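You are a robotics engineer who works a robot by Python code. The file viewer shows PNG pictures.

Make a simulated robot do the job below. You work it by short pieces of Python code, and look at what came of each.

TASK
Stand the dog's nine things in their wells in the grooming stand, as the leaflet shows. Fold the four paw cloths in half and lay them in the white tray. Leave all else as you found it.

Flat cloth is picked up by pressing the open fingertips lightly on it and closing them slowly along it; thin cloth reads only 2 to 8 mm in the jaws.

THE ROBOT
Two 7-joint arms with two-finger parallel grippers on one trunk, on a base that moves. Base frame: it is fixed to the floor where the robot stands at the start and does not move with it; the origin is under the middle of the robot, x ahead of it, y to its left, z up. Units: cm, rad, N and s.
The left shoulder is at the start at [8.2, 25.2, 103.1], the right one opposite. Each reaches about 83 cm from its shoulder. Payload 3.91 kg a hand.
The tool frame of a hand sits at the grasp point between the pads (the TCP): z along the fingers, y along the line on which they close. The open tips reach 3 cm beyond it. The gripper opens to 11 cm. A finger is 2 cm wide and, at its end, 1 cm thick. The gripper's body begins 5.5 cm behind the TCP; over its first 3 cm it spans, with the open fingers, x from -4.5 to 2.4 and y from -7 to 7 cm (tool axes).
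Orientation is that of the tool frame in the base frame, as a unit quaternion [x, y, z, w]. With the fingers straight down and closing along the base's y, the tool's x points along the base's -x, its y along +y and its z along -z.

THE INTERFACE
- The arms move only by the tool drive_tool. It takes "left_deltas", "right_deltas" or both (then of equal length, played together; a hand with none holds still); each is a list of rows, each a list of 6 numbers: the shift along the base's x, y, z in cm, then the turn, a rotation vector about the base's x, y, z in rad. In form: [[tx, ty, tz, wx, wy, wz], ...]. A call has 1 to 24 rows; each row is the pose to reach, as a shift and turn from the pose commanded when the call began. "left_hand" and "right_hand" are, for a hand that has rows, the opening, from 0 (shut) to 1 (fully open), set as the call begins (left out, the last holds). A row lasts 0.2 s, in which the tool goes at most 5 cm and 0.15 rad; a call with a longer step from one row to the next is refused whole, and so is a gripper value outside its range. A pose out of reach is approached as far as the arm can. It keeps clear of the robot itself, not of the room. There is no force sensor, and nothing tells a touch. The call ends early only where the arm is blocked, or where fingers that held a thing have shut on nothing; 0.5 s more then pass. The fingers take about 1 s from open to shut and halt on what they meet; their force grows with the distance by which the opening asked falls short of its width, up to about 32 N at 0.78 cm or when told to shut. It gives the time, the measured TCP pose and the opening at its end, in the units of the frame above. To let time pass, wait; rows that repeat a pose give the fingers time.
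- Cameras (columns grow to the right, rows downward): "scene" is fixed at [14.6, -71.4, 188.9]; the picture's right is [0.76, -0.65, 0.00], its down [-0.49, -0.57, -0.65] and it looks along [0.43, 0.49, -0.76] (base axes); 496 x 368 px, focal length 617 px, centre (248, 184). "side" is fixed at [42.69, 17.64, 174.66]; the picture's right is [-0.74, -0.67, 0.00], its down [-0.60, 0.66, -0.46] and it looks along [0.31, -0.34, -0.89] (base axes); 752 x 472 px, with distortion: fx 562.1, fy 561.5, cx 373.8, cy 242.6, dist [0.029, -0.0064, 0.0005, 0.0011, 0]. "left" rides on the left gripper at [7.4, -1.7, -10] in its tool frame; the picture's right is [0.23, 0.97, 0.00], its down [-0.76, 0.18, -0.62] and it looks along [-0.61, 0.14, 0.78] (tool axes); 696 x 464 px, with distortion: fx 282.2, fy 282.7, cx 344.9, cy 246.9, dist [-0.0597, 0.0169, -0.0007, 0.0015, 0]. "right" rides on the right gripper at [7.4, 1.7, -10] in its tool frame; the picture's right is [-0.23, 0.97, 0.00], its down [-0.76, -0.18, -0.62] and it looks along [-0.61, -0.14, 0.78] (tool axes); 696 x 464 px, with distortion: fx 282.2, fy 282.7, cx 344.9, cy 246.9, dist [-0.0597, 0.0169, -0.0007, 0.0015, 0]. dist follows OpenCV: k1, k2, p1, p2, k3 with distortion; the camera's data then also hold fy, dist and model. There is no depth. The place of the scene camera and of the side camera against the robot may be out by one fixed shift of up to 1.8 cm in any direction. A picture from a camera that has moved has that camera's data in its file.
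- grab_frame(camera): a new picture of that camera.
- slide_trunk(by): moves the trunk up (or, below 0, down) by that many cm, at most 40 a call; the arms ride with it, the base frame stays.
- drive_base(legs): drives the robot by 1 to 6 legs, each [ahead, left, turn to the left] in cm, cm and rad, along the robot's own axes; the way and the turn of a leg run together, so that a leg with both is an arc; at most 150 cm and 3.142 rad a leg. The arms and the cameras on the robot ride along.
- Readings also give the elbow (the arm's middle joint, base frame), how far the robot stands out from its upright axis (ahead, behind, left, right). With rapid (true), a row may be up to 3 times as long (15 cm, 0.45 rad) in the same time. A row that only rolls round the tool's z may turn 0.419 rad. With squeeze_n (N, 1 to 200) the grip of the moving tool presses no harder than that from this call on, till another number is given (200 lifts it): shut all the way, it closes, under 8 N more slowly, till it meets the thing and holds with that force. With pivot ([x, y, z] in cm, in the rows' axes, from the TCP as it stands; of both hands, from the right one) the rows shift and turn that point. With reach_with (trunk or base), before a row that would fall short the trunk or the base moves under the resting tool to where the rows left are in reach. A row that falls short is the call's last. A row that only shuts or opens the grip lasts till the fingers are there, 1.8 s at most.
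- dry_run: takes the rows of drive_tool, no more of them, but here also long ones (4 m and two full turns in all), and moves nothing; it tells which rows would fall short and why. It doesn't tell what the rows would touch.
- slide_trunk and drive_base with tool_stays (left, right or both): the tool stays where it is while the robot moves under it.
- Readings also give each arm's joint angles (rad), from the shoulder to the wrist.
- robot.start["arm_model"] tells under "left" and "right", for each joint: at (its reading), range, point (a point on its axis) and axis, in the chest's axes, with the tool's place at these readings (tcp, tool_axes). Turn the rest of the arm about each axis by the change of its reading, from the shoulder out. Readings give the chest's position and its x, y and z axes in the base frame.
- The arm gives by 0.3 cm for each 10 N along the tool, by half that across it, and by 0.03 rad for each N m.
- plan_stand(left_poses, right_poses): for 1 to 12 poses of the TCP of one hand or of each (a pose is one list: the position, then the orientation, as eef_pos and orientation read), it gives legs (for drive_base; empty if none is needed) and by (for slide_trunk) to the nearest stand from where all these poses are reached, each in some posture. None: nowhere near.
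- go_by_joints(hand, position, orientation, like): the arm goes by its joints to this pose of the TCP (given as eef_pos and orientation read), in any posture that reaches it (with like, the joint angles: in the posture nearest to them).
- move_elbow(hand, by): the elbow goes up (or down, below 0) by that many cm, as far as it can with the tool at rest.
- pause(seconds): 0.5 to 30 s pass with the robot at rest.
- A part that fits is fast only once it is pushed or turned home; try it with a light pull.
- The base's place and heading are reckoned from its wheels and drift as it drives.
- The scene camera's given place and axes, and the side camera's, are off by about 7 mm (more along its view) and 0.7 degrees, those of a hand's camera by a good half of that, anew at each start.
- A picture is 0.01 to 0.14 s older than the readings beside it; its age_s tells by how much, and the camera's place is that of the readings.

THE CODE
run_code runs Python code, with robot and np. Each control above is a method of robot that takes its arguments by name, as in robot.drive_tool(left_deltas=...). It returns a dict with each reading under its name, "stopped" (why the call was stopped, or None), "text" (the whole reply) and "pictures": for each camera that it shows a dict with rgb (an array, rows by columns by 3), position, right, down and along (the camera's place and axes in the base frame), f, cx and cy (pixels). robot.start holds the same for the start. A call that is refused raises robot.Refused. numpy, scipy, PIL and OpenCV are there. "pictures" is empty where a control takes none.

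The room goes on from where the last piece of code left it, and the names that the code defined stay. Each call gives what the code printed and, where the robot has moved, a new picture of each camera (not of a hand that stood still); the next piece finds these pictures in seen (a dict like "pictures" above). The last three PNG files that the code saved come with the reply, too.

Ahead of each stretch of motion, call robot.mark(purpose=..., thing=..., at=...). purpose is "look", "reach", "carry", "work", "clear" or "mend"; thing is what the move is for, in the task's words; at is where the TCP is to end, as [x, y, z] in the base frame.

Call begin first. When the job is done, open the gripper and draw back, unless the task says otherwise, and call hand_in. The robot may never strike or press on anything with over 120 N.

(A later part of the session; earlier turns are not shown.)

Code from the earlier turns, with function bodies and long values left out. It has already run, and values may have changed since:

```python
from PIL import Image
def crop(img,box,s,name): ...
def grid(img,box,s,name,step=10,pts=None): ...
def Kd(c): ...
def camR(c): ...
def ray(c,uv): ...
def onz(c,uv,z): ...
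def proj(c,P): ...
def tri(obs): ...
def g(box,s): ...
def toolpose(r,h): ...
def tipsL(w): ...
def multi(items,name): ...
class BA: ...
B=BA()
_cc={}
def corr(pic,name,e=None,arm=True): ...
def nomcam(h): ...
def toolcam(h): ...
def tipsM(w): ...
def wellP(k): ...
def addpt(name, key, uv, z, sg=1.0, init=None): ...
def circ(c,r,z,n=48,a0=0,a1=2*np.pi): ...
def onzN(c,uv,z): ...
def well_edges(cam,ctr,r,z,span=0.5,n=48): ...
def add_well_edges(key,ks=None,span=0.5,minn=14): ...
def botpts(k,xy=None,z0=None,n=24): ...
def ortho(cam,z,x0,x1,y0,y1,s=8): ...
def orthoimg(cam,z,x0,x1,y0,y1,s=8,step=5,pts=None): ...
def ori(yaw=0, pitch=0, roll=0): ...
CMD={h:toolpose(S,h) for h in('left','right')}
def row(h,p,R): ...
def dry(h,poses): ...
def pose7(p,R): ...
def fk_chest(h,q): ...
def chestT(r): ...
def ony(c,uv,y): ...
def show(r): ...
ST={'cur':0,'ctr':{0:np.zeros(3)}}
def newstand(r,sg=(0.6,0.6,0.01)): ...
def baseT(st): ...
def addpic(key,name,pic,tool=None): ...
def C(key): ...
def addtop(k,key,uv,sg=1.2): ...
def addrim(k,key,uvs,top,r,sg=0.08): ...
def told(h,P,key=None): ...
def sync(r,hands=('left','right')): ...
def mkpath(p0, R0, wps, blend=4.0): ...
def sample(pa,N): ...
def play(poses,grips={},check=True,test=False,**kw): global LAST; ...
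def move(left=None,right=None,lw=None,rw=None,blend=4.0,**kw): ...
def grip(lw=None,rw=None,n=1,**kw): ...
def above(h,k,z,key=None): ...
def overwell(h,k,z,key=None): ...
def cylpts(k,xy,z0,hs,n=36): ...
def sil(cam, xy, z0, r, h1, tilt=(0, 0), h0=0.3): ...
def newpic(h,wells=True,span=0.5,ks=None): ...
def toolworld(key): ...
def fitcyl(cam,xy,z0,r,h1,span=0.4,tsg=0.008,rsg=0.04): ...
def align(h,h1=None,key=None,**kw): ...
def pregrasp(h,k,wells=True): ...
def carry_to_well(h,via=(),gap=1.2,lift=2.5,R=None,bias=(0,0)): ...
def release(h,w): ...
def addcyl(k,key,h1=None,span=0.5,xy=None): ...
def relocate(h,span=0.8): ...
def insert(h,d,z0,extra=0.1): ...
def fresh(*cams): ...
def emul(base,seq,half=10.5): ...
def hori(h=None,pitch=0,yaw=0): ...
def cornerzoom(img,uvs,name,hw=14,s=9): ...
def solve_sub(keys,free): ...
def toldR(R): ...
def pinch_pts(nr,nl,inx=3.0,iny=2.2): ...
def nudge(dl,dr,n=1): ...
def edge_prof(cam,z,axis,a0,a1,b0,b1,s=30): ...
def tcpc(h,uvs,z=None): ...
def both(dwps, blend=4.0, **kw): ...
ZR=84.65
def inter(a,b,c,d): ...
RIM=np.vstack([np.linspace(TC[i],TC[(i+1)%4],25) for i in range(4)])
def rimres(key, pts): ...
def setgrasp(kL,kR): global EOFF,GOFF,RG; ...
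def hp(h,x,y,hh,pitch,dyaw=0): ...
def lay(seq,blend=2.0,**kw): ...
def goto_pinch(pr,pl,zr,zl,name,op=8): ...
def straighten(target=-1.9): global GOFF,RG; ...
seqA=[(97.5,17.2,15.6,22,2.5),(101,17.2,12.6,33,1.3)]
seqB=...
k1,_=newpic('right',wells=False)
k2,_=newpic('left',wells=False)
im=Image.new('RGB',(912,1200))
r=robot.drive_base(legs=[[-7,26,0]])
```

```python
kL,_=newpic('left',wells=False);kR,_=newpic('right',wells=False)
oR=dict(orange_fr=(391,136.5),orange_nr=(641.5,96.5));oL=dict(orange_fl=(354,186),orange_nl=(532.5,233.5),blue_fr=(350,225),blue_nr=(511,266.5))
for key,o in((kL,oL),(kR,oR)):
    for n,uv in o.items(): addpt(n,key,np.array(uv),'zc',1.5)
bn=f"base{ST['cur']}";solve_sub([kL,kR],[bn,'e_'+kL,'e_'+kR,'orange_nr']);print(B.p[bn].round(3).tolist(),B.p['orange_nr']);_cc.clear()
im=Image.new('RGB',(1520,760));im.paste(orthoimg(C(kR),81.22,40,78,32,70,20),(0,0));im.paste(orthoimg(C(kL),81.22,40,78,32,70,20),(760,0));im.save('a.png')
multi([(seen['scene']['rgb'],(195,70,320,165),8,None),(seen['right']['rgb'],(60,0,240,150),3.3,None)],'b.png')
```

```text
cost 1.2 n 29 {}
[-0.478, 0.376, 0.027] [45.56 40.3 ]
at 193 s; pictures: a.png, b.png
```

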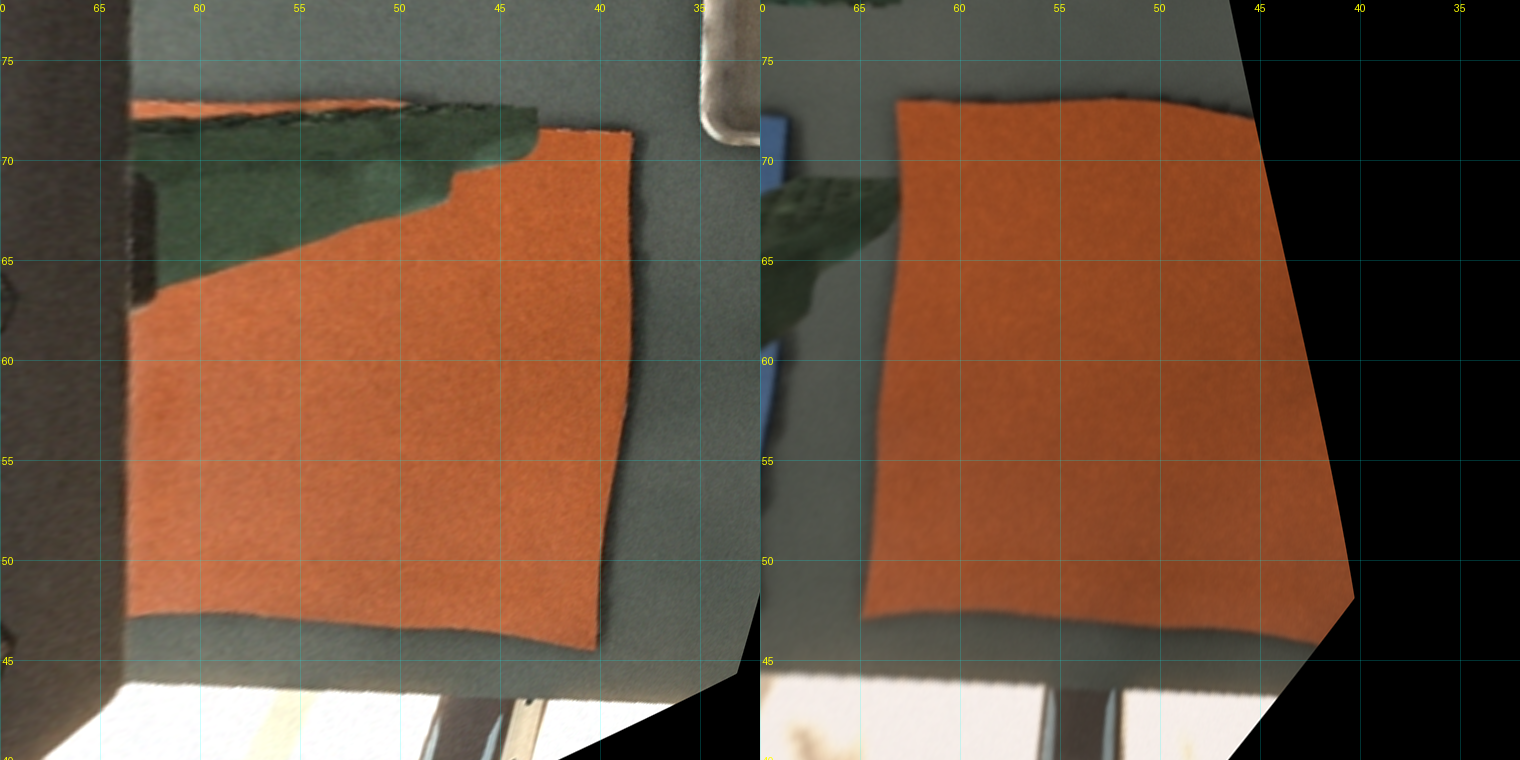

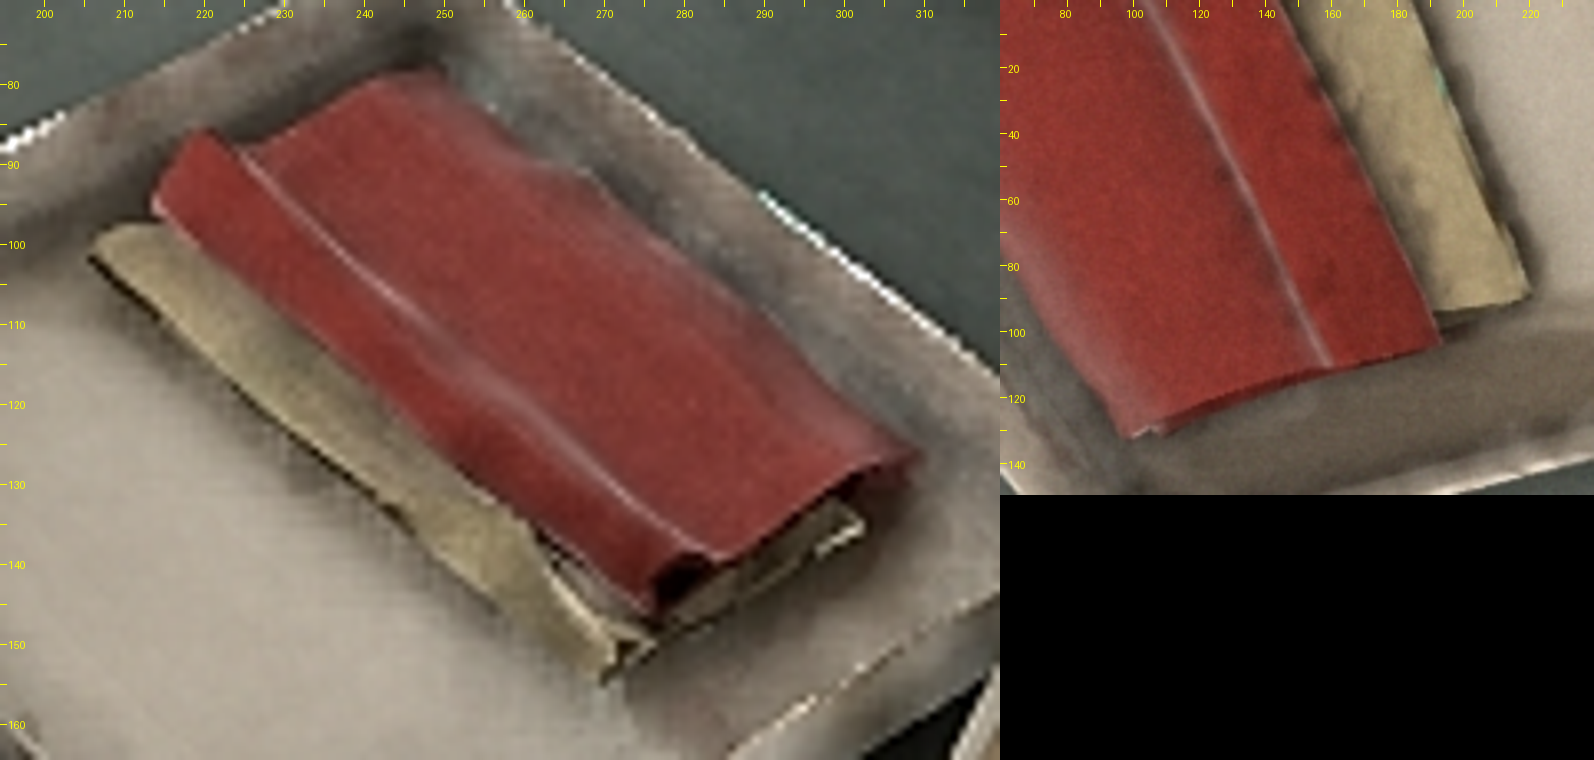

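```python
r=goto_pinch((58.7,41.2),(60.15,61.4),83.75,83.62,'orange paw cloth')
```

```text
left t 195.7 at [60.96 60.19 83.78] err [-0.05  0.06  0.16] [ 0.08 -0.08  0.04] w 7.99 q [1.913, 0.707, -1.763, 2.229, -1.834, 1.417, -0.098]
right t 195.7 at [59.04 39.97 83.86] err [-0.03  0.14  0.11] [-0.17 -0.15  0.2 ] w 8.03 q [1.824, 0.433, -1.67, 2.14, 1.286, -1.524, 0.229]
at 196 s; pictures: scene, right, left, side
```

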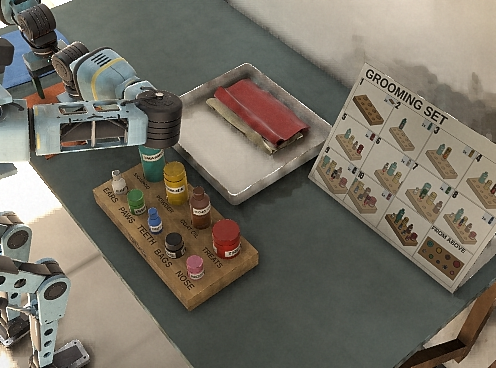

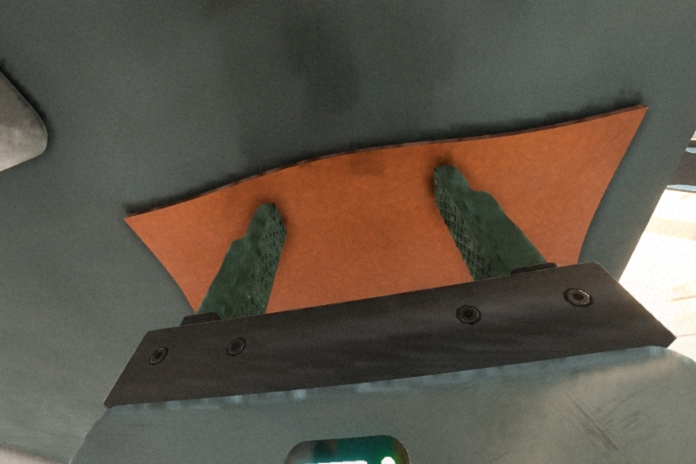

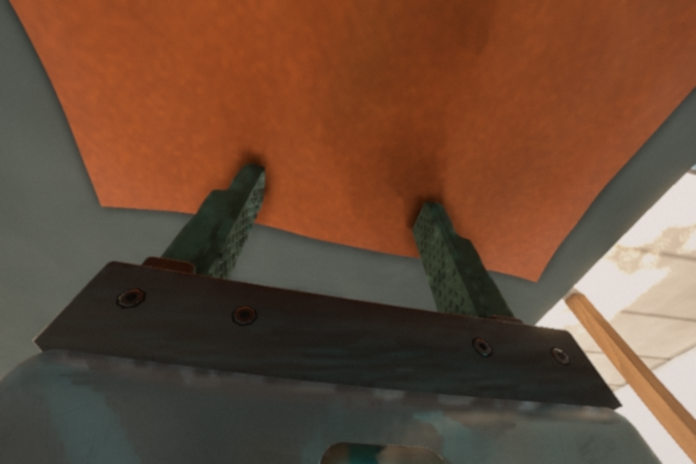

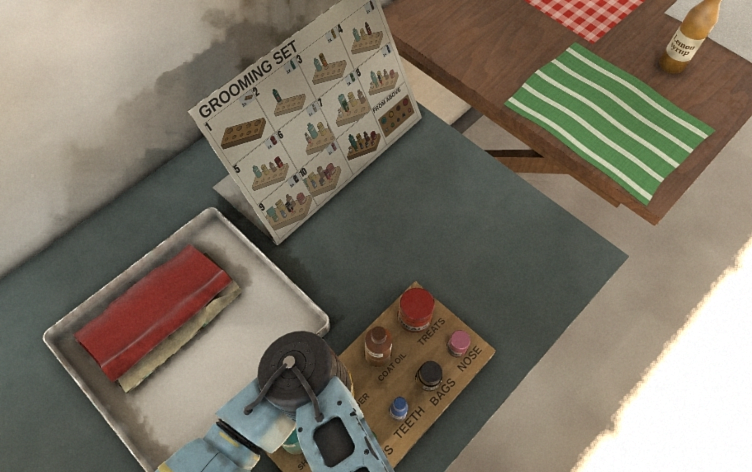

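```python
tcpc('right',[(123,219),(648,107)]);tcpc('left',[(101,205),(537.5,282)])
robot.mark(purpose='work',thing='orange paw cloth',at=CMD['right'][0].tolist())
r=nudge([0,0,-0.08],[0,0,-0.13])
r=grip(lw=0,rw=0,squeeze_n=7.5)
```

```text
right tcp [58.67 41.36 83.81] pts [[71.67, 38.45], [45.14, 40.29]] mid-tcp [-0.27 -1.99] len 26.59
left tcp [60.1  61.45 83.8 ] pts [[73.14, 63.49], [46.56, 65.26]] mid-tcp [-0.25  2.93] len 26.64
left t 196.2 at [60.95 60.19 83.77] err [-0.06  0.06  0.23] [ 0.15 -0.17  0.04] w 7.99 q [1.913, 0.707, -1.765, 2.229, -1.836, 1.417, -0.096]
right t 196.2 at [59.05 39.95 83.78] err [-0.02  0.12  0.16] [-0.18 -0.32  0.36] w 8.03 q [1.822, 0.433, -1.672, 2.138, 1.283, -1.524, 0.229]
left t 202.5 at [61.01 60.15 83.76] err [-0.    0.02  0.22] [ 0.08 -0.08 -0.05] w 1.06 q [1.908, 0.707, -1.758, 2.225, -1.836, 1.421, -0.103]
right t 202.5 at [59.1  39.94 83.79] err [0.03 0.11 0.17] [-0.17 -0.15  0.04] w 1.04 q [1.819, 0.435, -1.667, 2.138, 1.283, -1.525, 0.23]
at 202 s; pictures: scene, right, left, side
```

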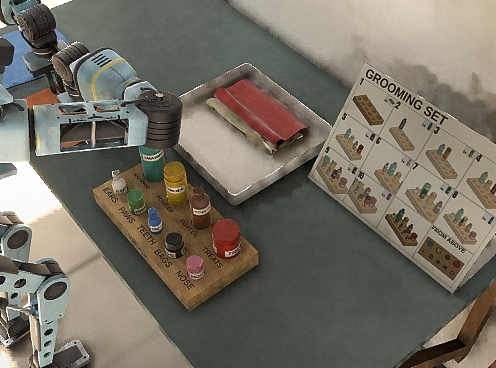

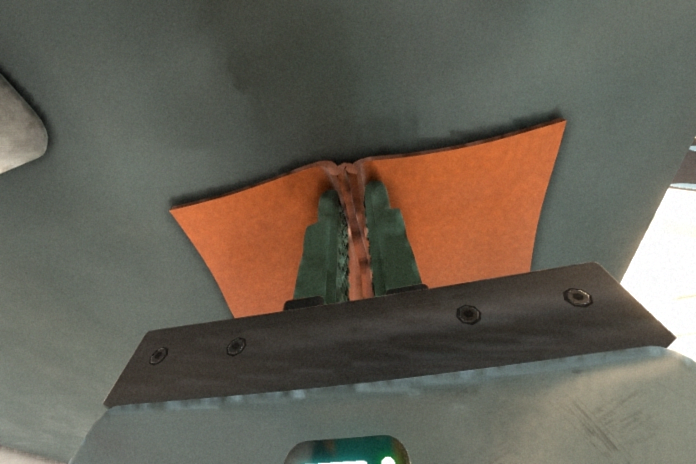

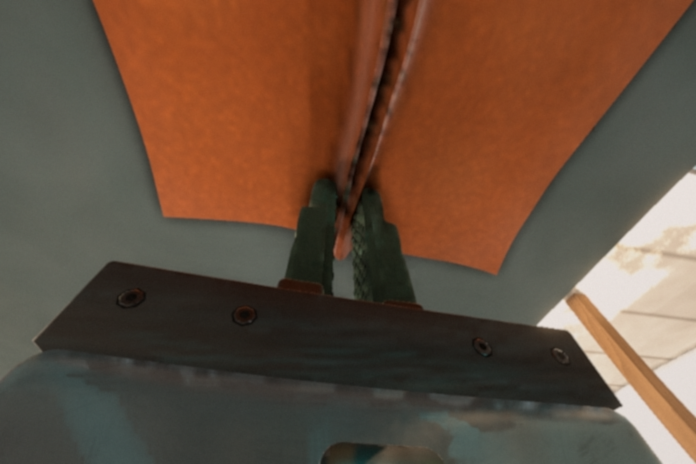

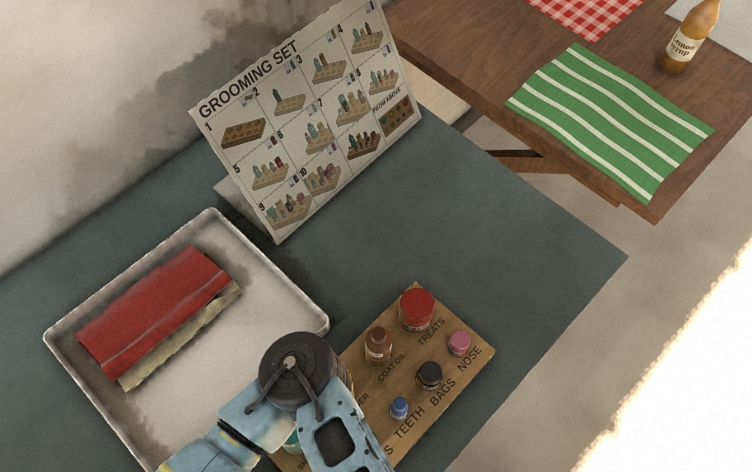

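```python
tcpc('right',[(169,210),(566.5,121)]);tcpc('left',[(163,216.5),(498,274.5)])
robot.mark(purpose='carry',thing='orange paw cloth',at=[83,7,86.5])
r=both([((0,0,1),None,0.5),((0,0,13),None,2.2),((10,-3,16.3),None,2.2)],squeeze_n=18,blend=[0.3,4])
assert min(r['left_width'],r['right_width'])>0.4
r=robot.drive_base(legs=[[6.5,-26.5,0]]);show(r);LAST=r;sync(r);newstand(r,(0.8,0.8,0.015))
```

```text
right tcp [58.73 41.34 83.74] pts [[68.68, 38.72], [48.56, 39.98]] mid-tcp [-0.11 -1.99] len 20.16
left tcp [60.16 61.41 83.78] pts [[69.93, 63.66], [49.68, 64.98]] mid-tcp [-0.35  2.91] len 20.3
left t 205.5 at [70.95 57.16 99.86] err [-0.06  0.03  0.02] [-0.01 -0.16 -0.29] w 0.77 q [2.176, 0.562, -1.536, 1.864, -1.443, 1.635, -0.349]
right t 205.5 at [69.09 36.88 99.96] err [0.02 0.05 0.04] [-0.08 -0.08 -0.05] w 0.76 q [2.084, 0.483, -1.417, 1.876, 1.648, -1.724, -0.089]
{'stopped': None, 't': 208.6, 'left_eef_pos': [76.72, 30.7, 99.86], 'left_orientation': [-0.671, 0.741, -0.001, 0.001], 'left_width': 0.77, 'left_joint angles': [2.176, 0.564, -1.538, 1.866, -1.445, 1.634, -0.347], 'right_eef_pos': [74.86, 10.4, 99.95], 'right_orientation': [-0.672, 0.74, -0.001, 0.0], 'right_width': 0.76, 'right_joint angles': [2.084, 0.483, -1.417, 1.88, 1.646, -1.724, -0.086], 'trunk travel left (down, up)': [-39.1, 12.4], 'robot x, y, heading': [29.49, 19.89, -0.018], 'stands out': [53.0, 29.0, 46.0, 44.0], 'chest position': [34.37, 19.69, 113.62]}
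at 209 s; pictures: scene, right, left, side
```

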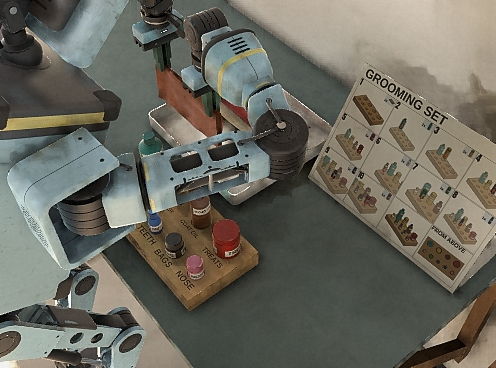

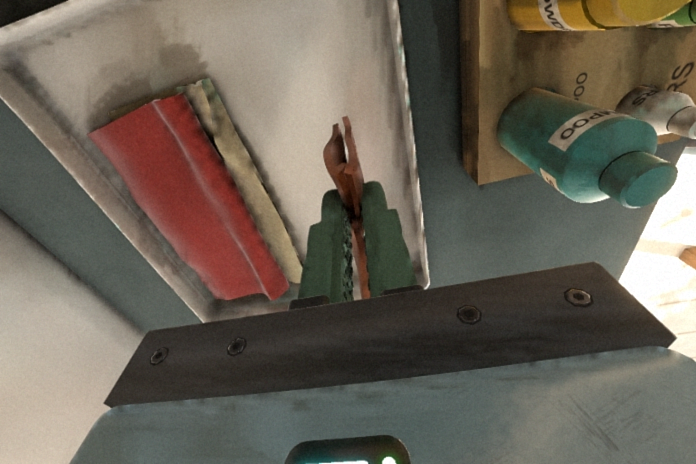

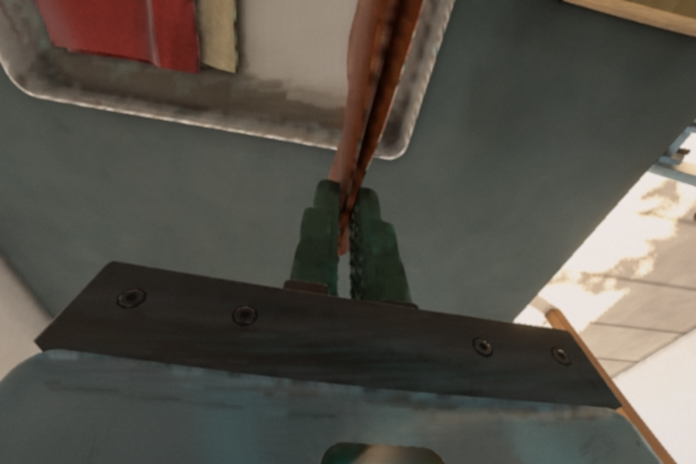

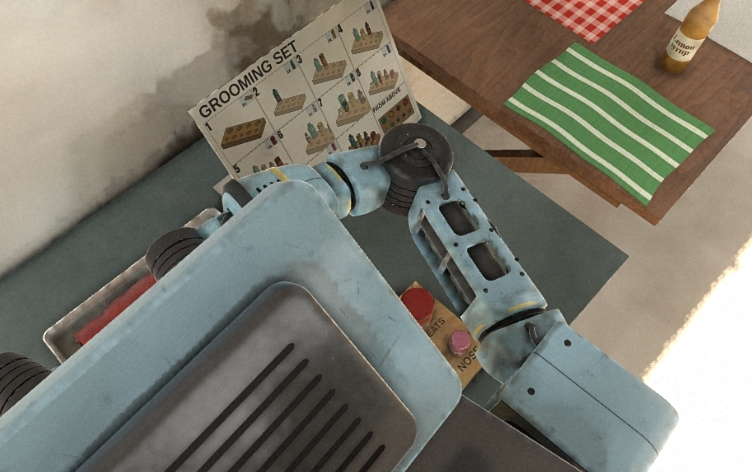

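```python
kL,_=newpic('left',wells=False);kR,_=newpic('right',wells=False)
addpt('c_fl',kR,np.array((479,185)),'zs',1.5)
rimres(kL,[(3,(100,110)),(3,(300,145)),(2,(432,70))]);rimres(kR,[(2,(401,30)),(2,(423,220)),(0,(100,210)),(0,(190,308))])
bn=f"base{ST['cur']}";solve_sub([kL,kR],[bn,'e_'+kL,'e_'+kR]);print(B.p[bn].round(3).tolist());_cc.clear()
im=Image.new('RGB',(1400,700));im.paste(orthoimg(C(kR),ZR,62,112,-5,45,14,pts=RIM),(0,0));im.paste(orthoimg(C(kL),ZR,62,112,-5,45,14,pts=RIM),(700,0));im.save('a.png')
setgrasp(kL,kR);straighten()
for pm in(-30,-22):
    seqA=[(74,17.2,15.5,-5,2.2),(72.9,17.2,11.8,-14,1.3)]
    seqB=[(72.9,17.2,10.4,-17,0.8),(74.7,17.2,9.0,-20,1.0),(77.4,17.2,6.9,pm*0.85,1.1),(80.2,17.2,4.4,pm,1.1),(82.5,17.2,2.5,pm,1.0)]
    seqC=[(86,17.2,5.5,pm,1.5),(87,17.2,10,-12,3),(84,19,18,0,3.5)]
    lay(seqA+seqB+seqC,test=True)
```

```text
cost 5.2 n 24 {}
[0.355, 0.801, 0.026]
mid [76.09 22.51 99.75] half [0.66 9.98 0.1 ]
turn 1.8965590338250964
32 rows: every row is in reach
30 rows: every row is in reach
at 210 s; pictures: scene, side, a.png
```

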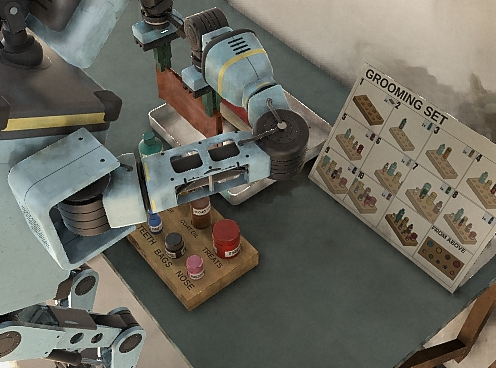

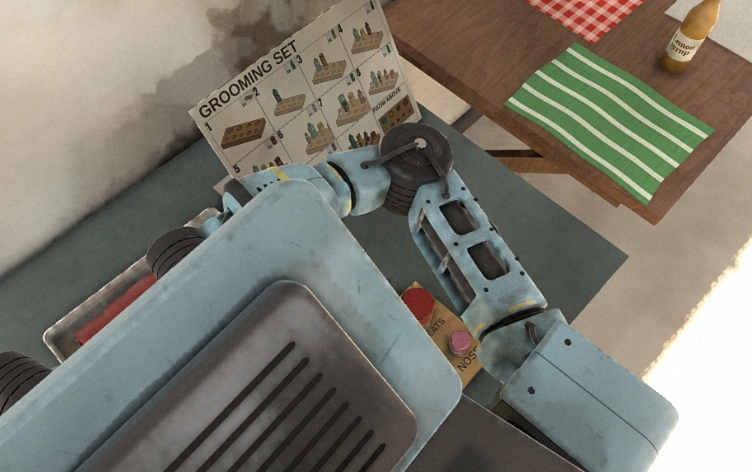

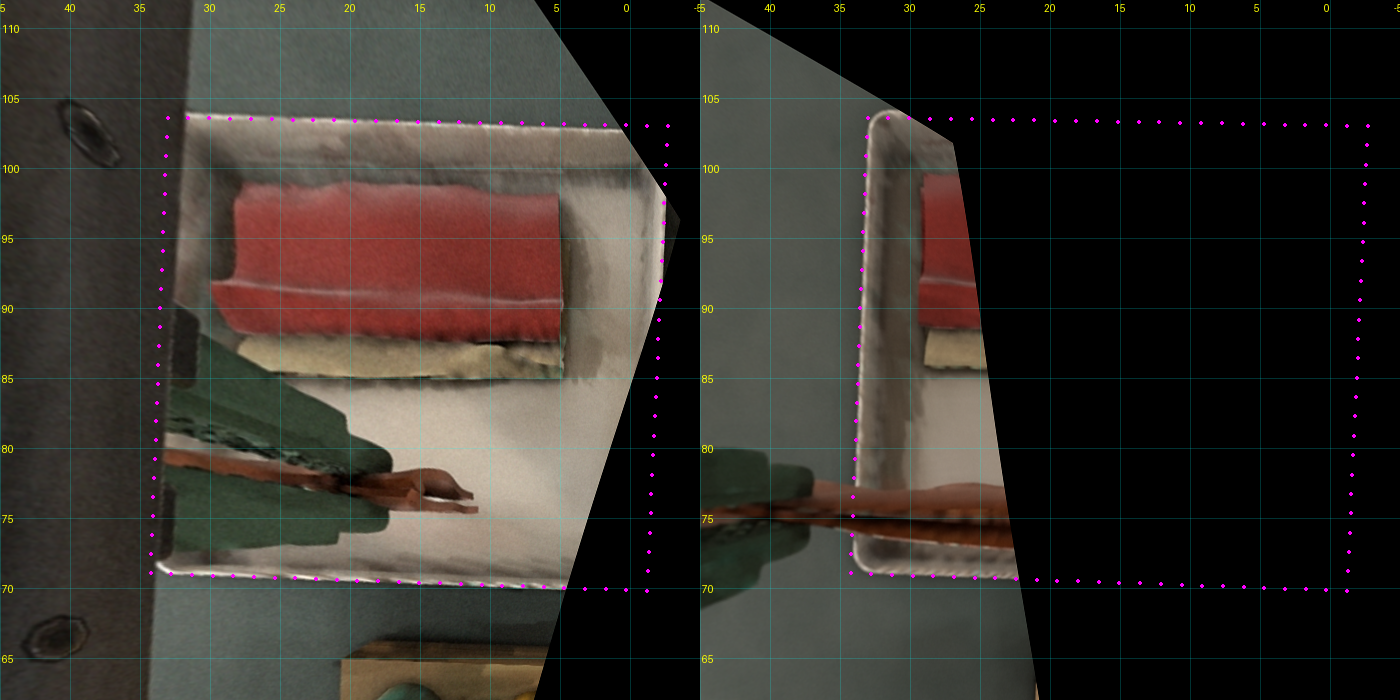

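```python
pm=-30
seqA=[(74,17.2,15.5,-5,2.2),(72.9,17.2,11.8,-14,1.3)]
seqB=[(72.9,17.2,10.4,-17,0.8),(74.7,17.2,9.0,-20,1.0),(77.4,17.2,6.9,pm*0.85,1.1),(80.2,17.2,4.4,pm,1.1),(82.5,17.2,2.5,pm,1.0)]
r=lay(seqA+seqB,blend=[2,0.8,0.8,1.5,1.5,1.5])
fresh('left','right');multi([(seen['right']['rgb'],(300,70,500,310),4,None),(seen['left']['rgb'],(280,0,560,310),2.8,None)],'a.png')
```

```text
left t 214.7 at [84.2  25.19 86.42] err [ 0.05 -0.04 -0.03] [ 0.08  0.1  -0.02] w 0.76 q [1.901, 0.079, -1.611, 0.813, -1.288, 1.808, -0.86]
right t 214.7 at [82.95  4.87 86.56] err [ 0.02 -0.03  0.02] [ 0.07 -0.18 -0.19] w 0.74 q [1.887, 0.311, -1.576, 1.054, 1.813, -1.827, -0.745]
at 215 s; pictures: scene, right, left, side, a.png
```

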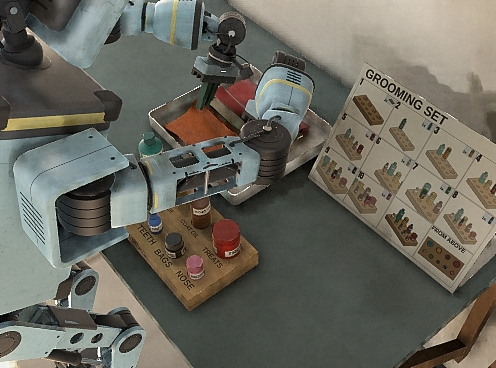

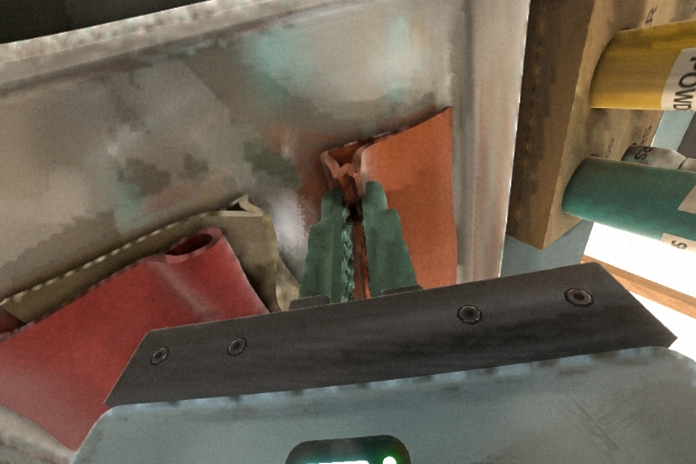

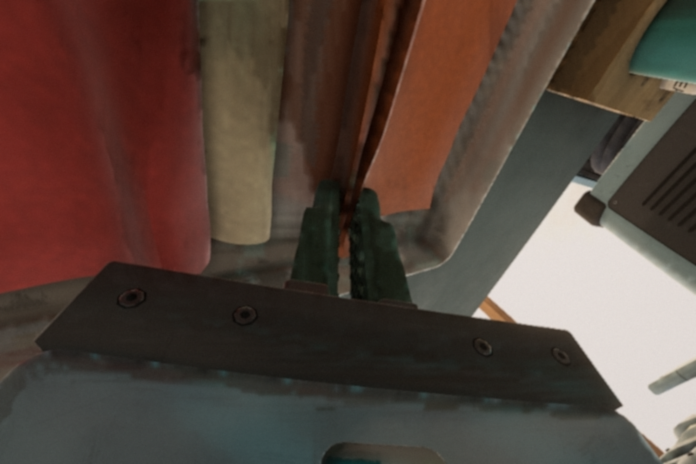

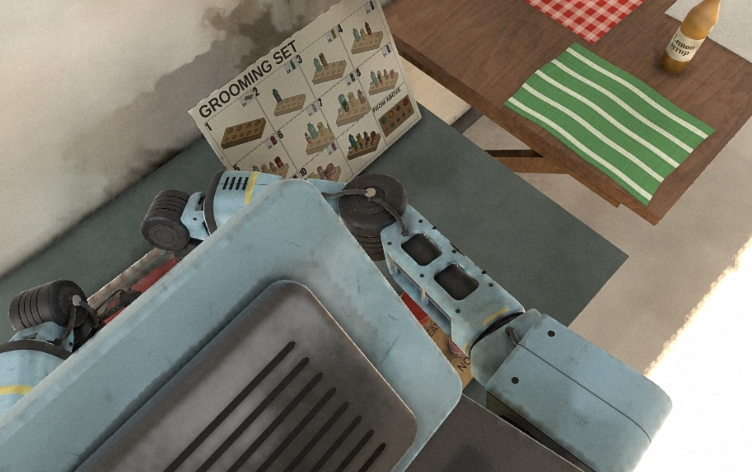

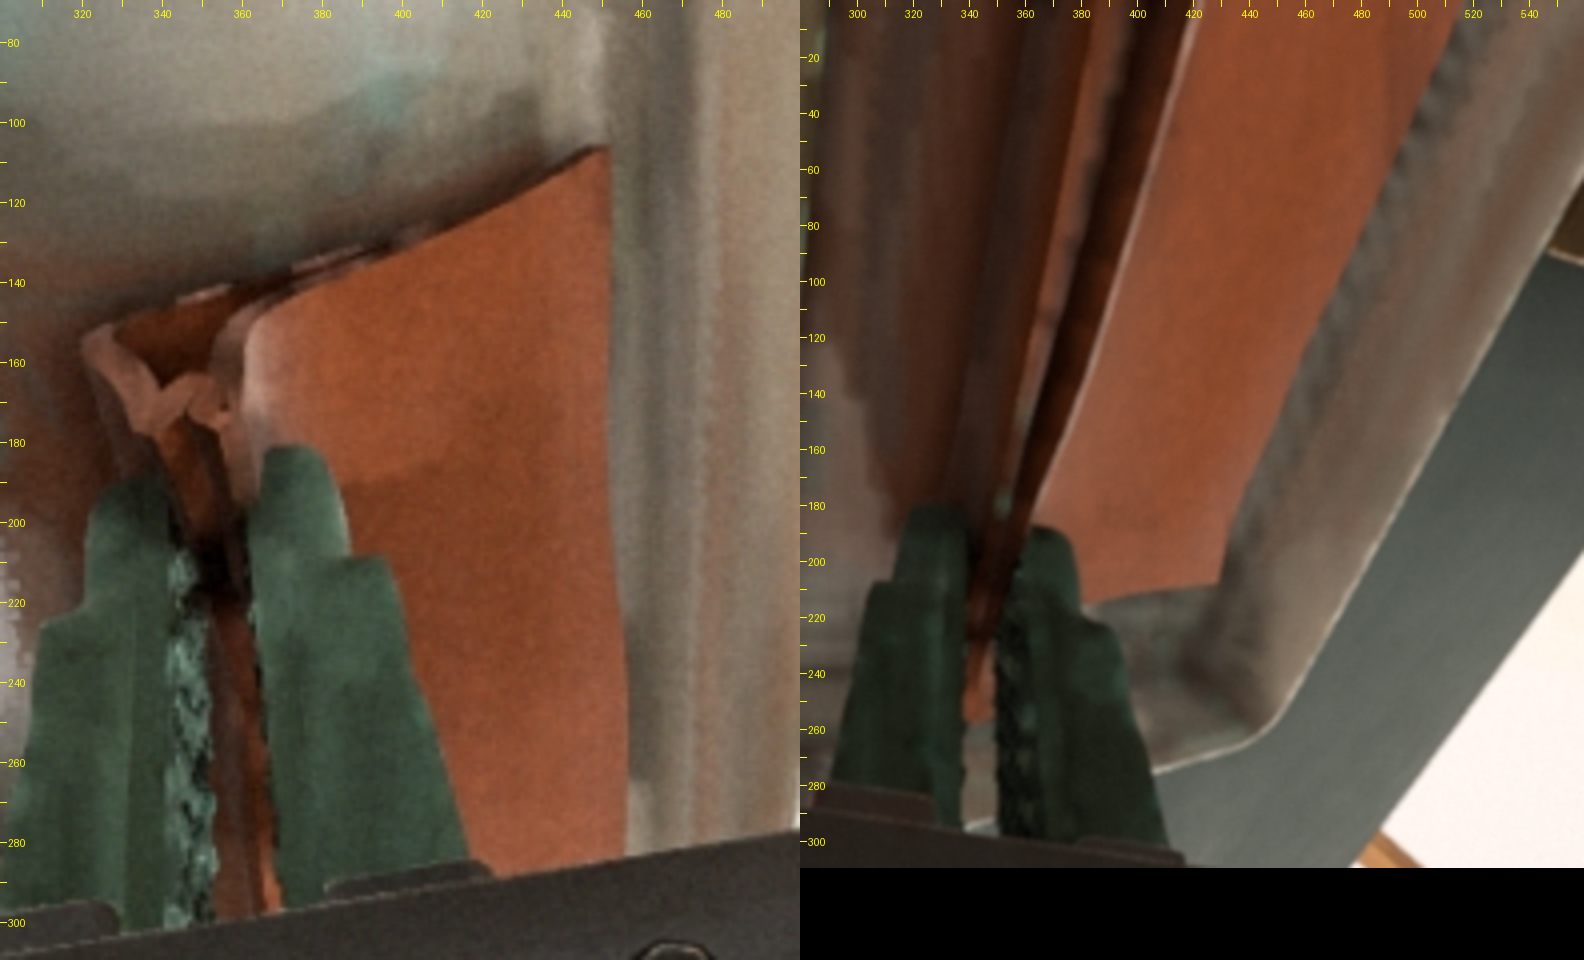

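```python
robot.mark(purpose='clear',thing='orange paw cloth',at=[78,9,102])
r=grip(lw=3.4,rw=3.4)
r=lay([(85.3,17.2,6.2,pm,1.5),(85.8,17.2,10.5,-15,3),(78,21,18,0,3.5)],blend=2.5)
fresh('left','right')
k1,_=newpic('right',wells=False);k2,_=newpic('left',wells=False);_cc.clear()
im=Image.new('RGB',(1520,740));im.paste(orthoimg(C(k1),82.2,68,105,-3,35,20),(0,0));im.paste(orthoimg(C(k2),82.2,68,105,-3,35,20),(760,0));im.save('a.png')
```

```text
left t 215.6 at [84.17 25.19 86.44] err [ 0.02 -0.04 -0.01] [ 0.1  -0.08  0.06] w 3.35 q [1.901, 0.08, -1.611, 0.817, -1.288, 1.806, -0.859]
right t 215.6 at [82.9   4.83 86.57] err [-0.03 -0.07  0.03] [ 0.09 -0.16 -0.12] w 3.44 q [1.887, 0.312, -1.576, 1.058, 1.812, -1.827, -0.744]
left t 218.2 at [ 78.29  29.03 102.32] err [ 0.04 -0.12 -0.03] [-0.09 -0.08  0.21] w 3.35 q [2.246, 0.499, -1.555, 1.765, -1.388, 1.641, -0.347]
right t 218.2 at [ 77.01   8.7  102.41] err [-0.01 -0.11 -0.03] [-0.08 -0.08 -0.11] w 3.44 q [2.192, 0.51, -1.48, 1.803, 1.723, -1.698, -0.213]
at 218 s; pictures: scene, right, left, side, a.png
```

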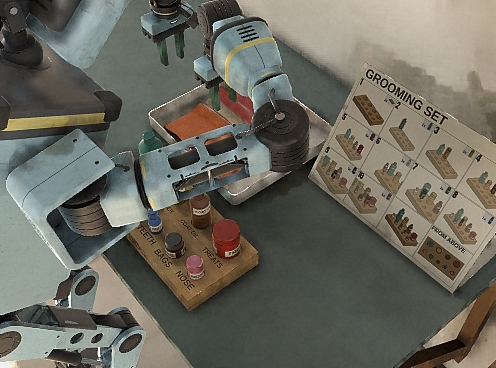

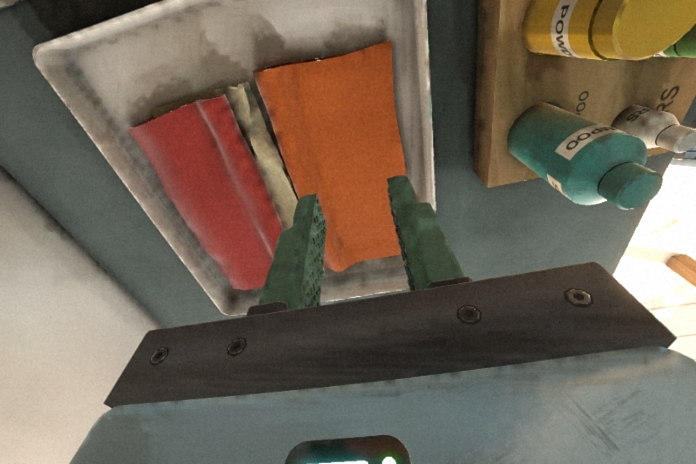

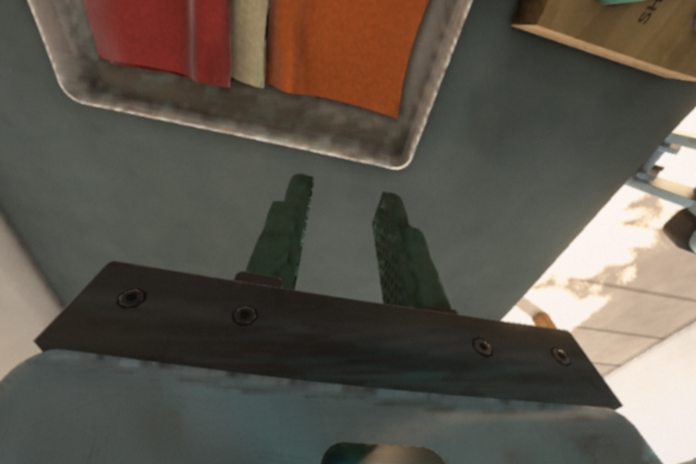

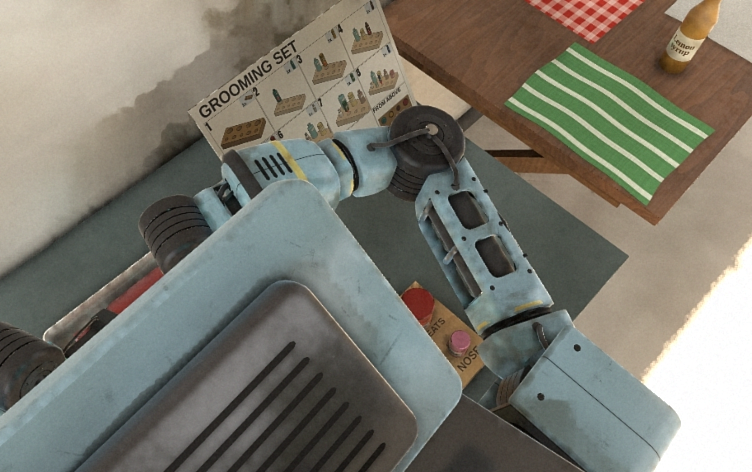

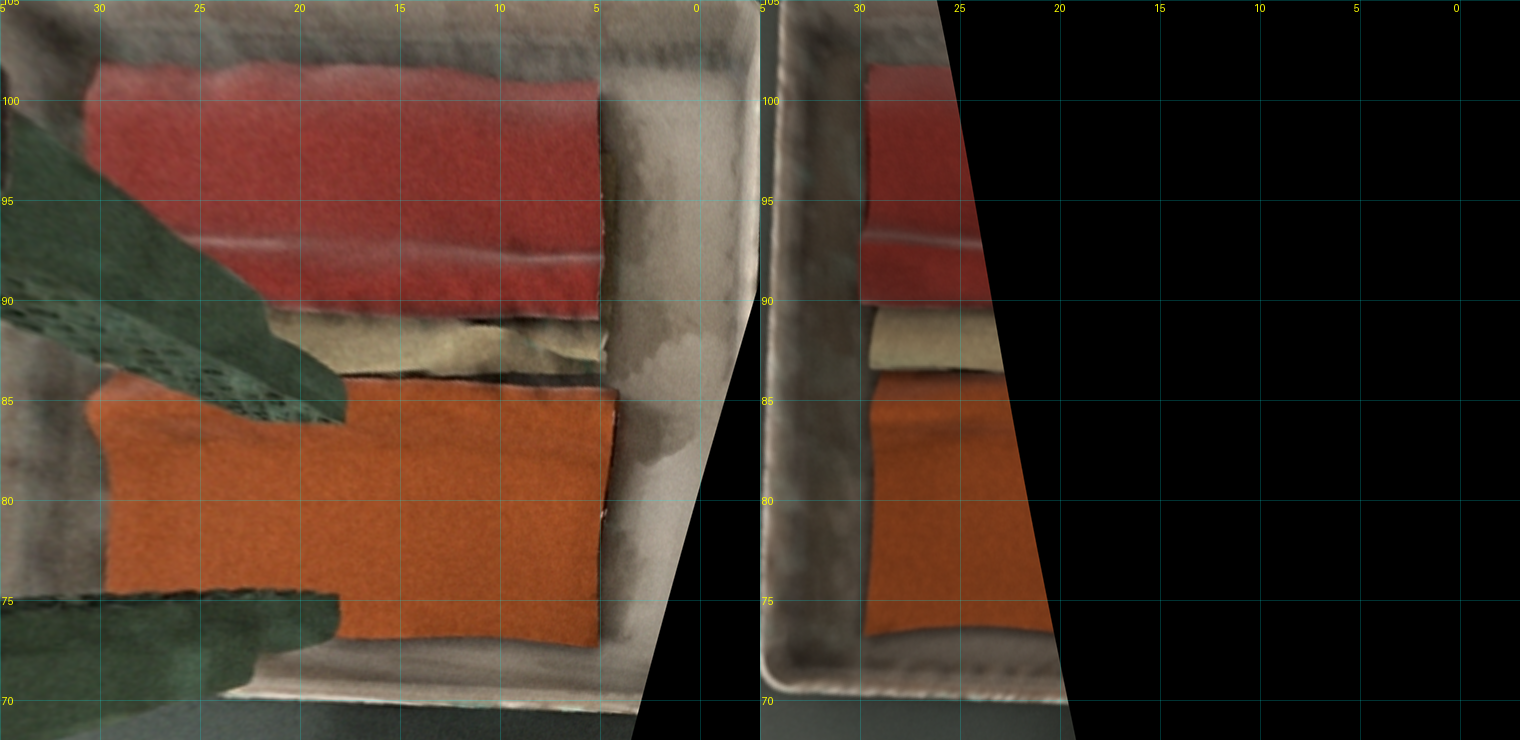

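```python
robot.mark(purpose='reach',thing='blue paw cloth',at=[59.5,72,84])
r=robot.drive_base(legs=[[-5.5,56,0]]);show(r);LAST=r;sync(r);newstand(r,(0.8,0.8,0.015))
```

```text
{'stopped': None, 't': 223.8, 'left_eef_pos': [73.04, 84.83, 102.34], 'left_orientation': [-0.686, 0.728, -0.001, 0.0], 'left_width': 3.35, 'left_joint angles': [2.244, 0.499, -1.555, 1.763, -1.386, 1.642, -0.349], 'right_eef_pos': [71.92, 64.5, 102.43], 'right_orientation': [-0.686, 0.728, -0.002, -0.001], 'right_width': 3.44, 'right_joint angles': [2.192, 0.508, -1.48, 1.799, 1.723, -1.698, -0.215], 'trunk travel left (down, up)': [-39.1, 12.4], 'robot x, y, heading': [24.56, 75.15, -0.007], 'stands out': [54.0, 30.0, 44.0, 45.0], 'chest position': [29.2, 75.17, 113.59]}
at 224 s; pictures: scene, right, left, side
```

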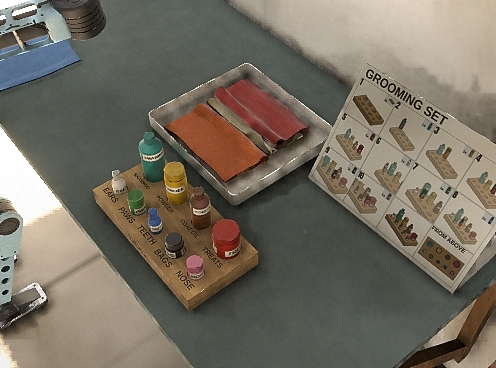

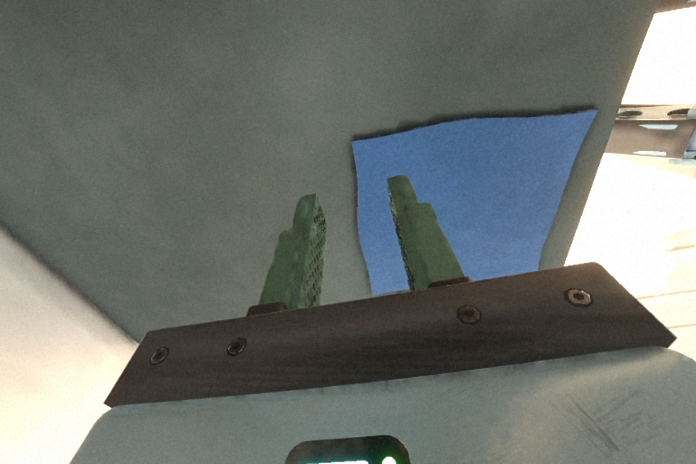

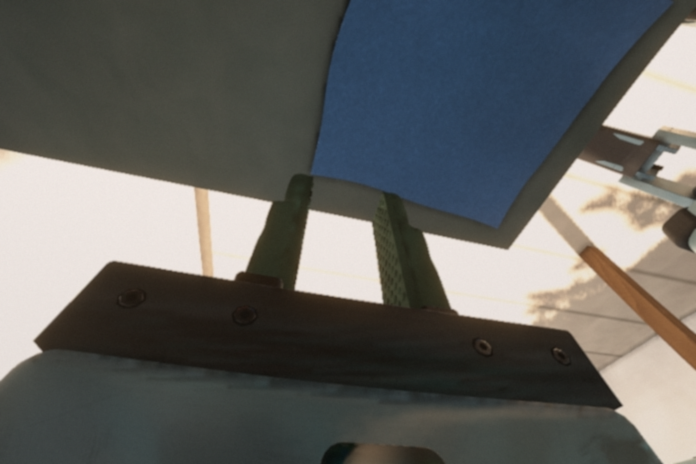

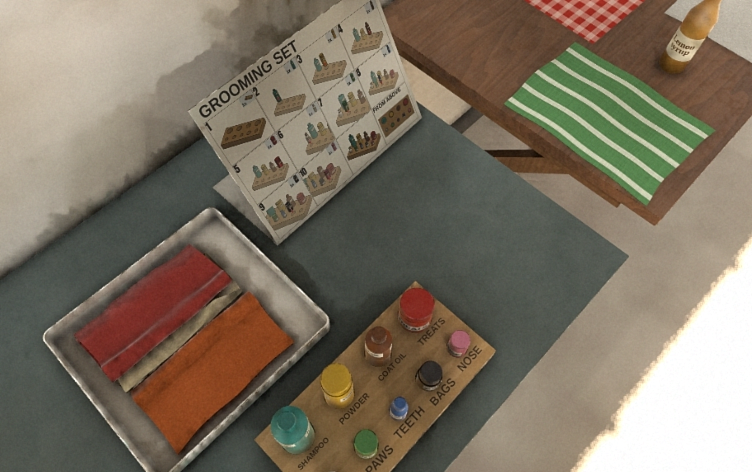

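```python
kL,_=newpic('left',wells=False);kR,_=newpic('right',wells=False)
oR=dict(blue_fr=(352.5,141),blue_nr=(597.5,109));oL=dict(blue_fl=(311.5,175),blue_nl=(497.5,227.5))
for key,o in((kL,oL),(kR,oR)):
    for n,uv in o.items(): addpt(n,key,np.array(uv),'zc',1.5)
bn=f"base{ST['cur']}";solve_sub([kL,kR],[bn,'e_'+kL,'e_'+kR]);print(B.p[bn].round(3).tolist());_cc.clear()
im=Image.new('RGB',(1520,760));im.paste(orthoimg(C(kR),81.22,40,78,62,100,20),(0,0));im.paste(orthoimg(C(kL),81.22,40,78,62,100,20),(760,0));im.save('a.png')
multi([(seen['scene']['rgb'],(155,70,320,195),5,None),(seen['side']['rgb'],(65,235,305,460),3,None)],'b.png')
```

```text
cost 4.3 n 23 {}
[-0.673, 0.011, 0.036]
at 224 s; pictures: a.png, b.png
```

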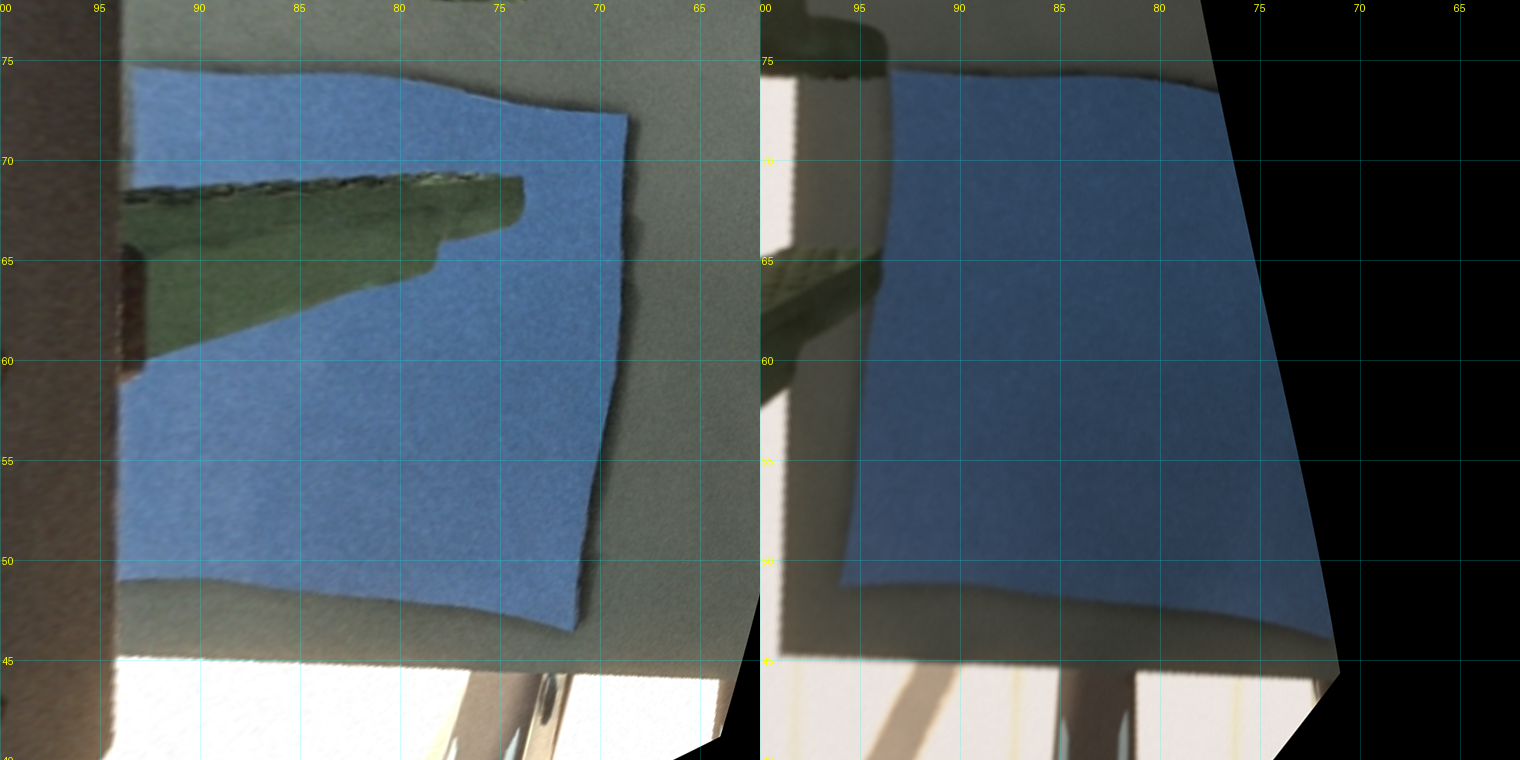

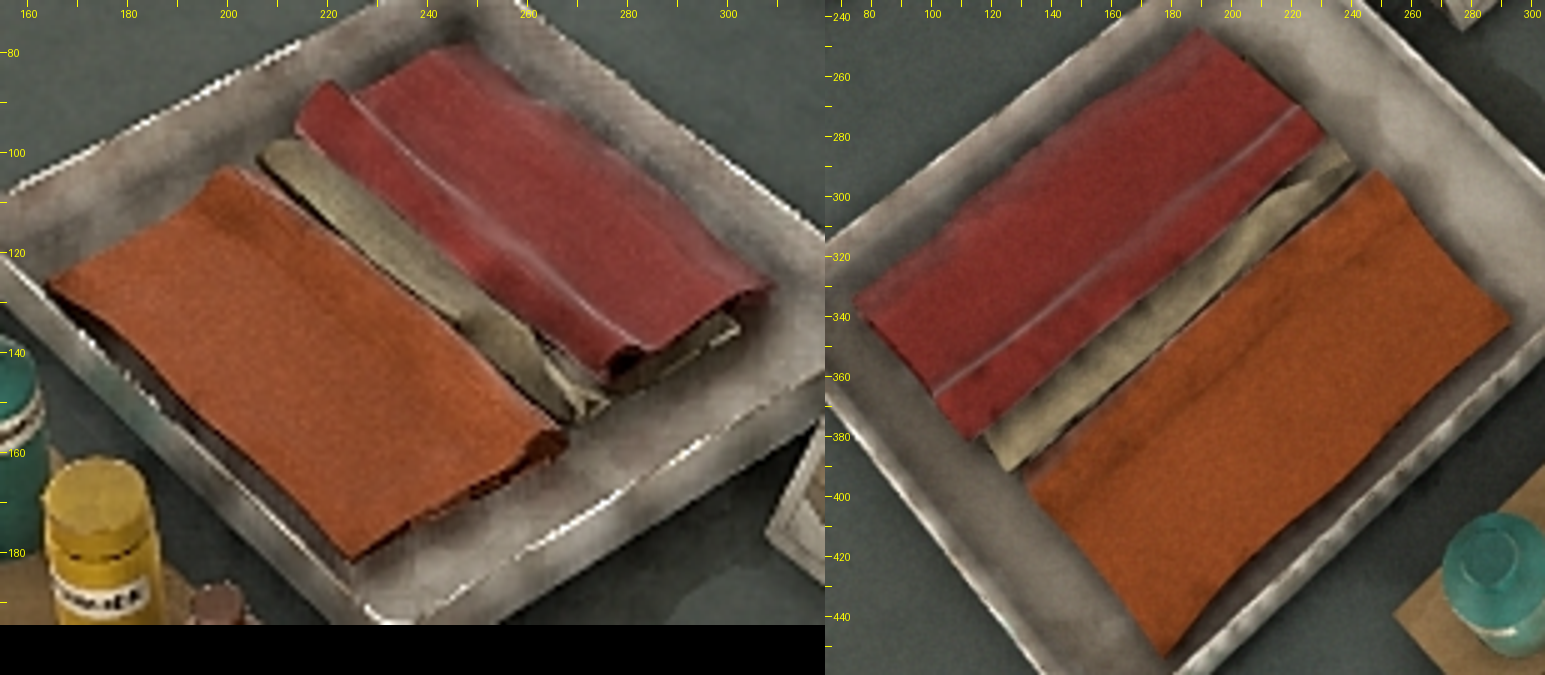

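```python
r=goto_pinch((59.62,71.9),(61.62,92.0),83.6,83.55,'blue paw cloth')
```

```text
left t 226.2 at [62.9  90.73 83.78] err [-0.04  0.03  0.23] [-0.18 -0.31  0.06] w 8.03 q [1.939, 0.747, -1.784, 2.199, -1.817, 1.382, -0.211]
right t 226.2 at [60.19 70.57 83.75] err [0.02 0.02 0.15] [-0.02 -0.32 -0.1 ] w 7.97 q [1.899, 0.377, -1.744, 2.094, 1.325, -1.449, 0.3]
at 226 s; pictures: scene, right, left, side
```

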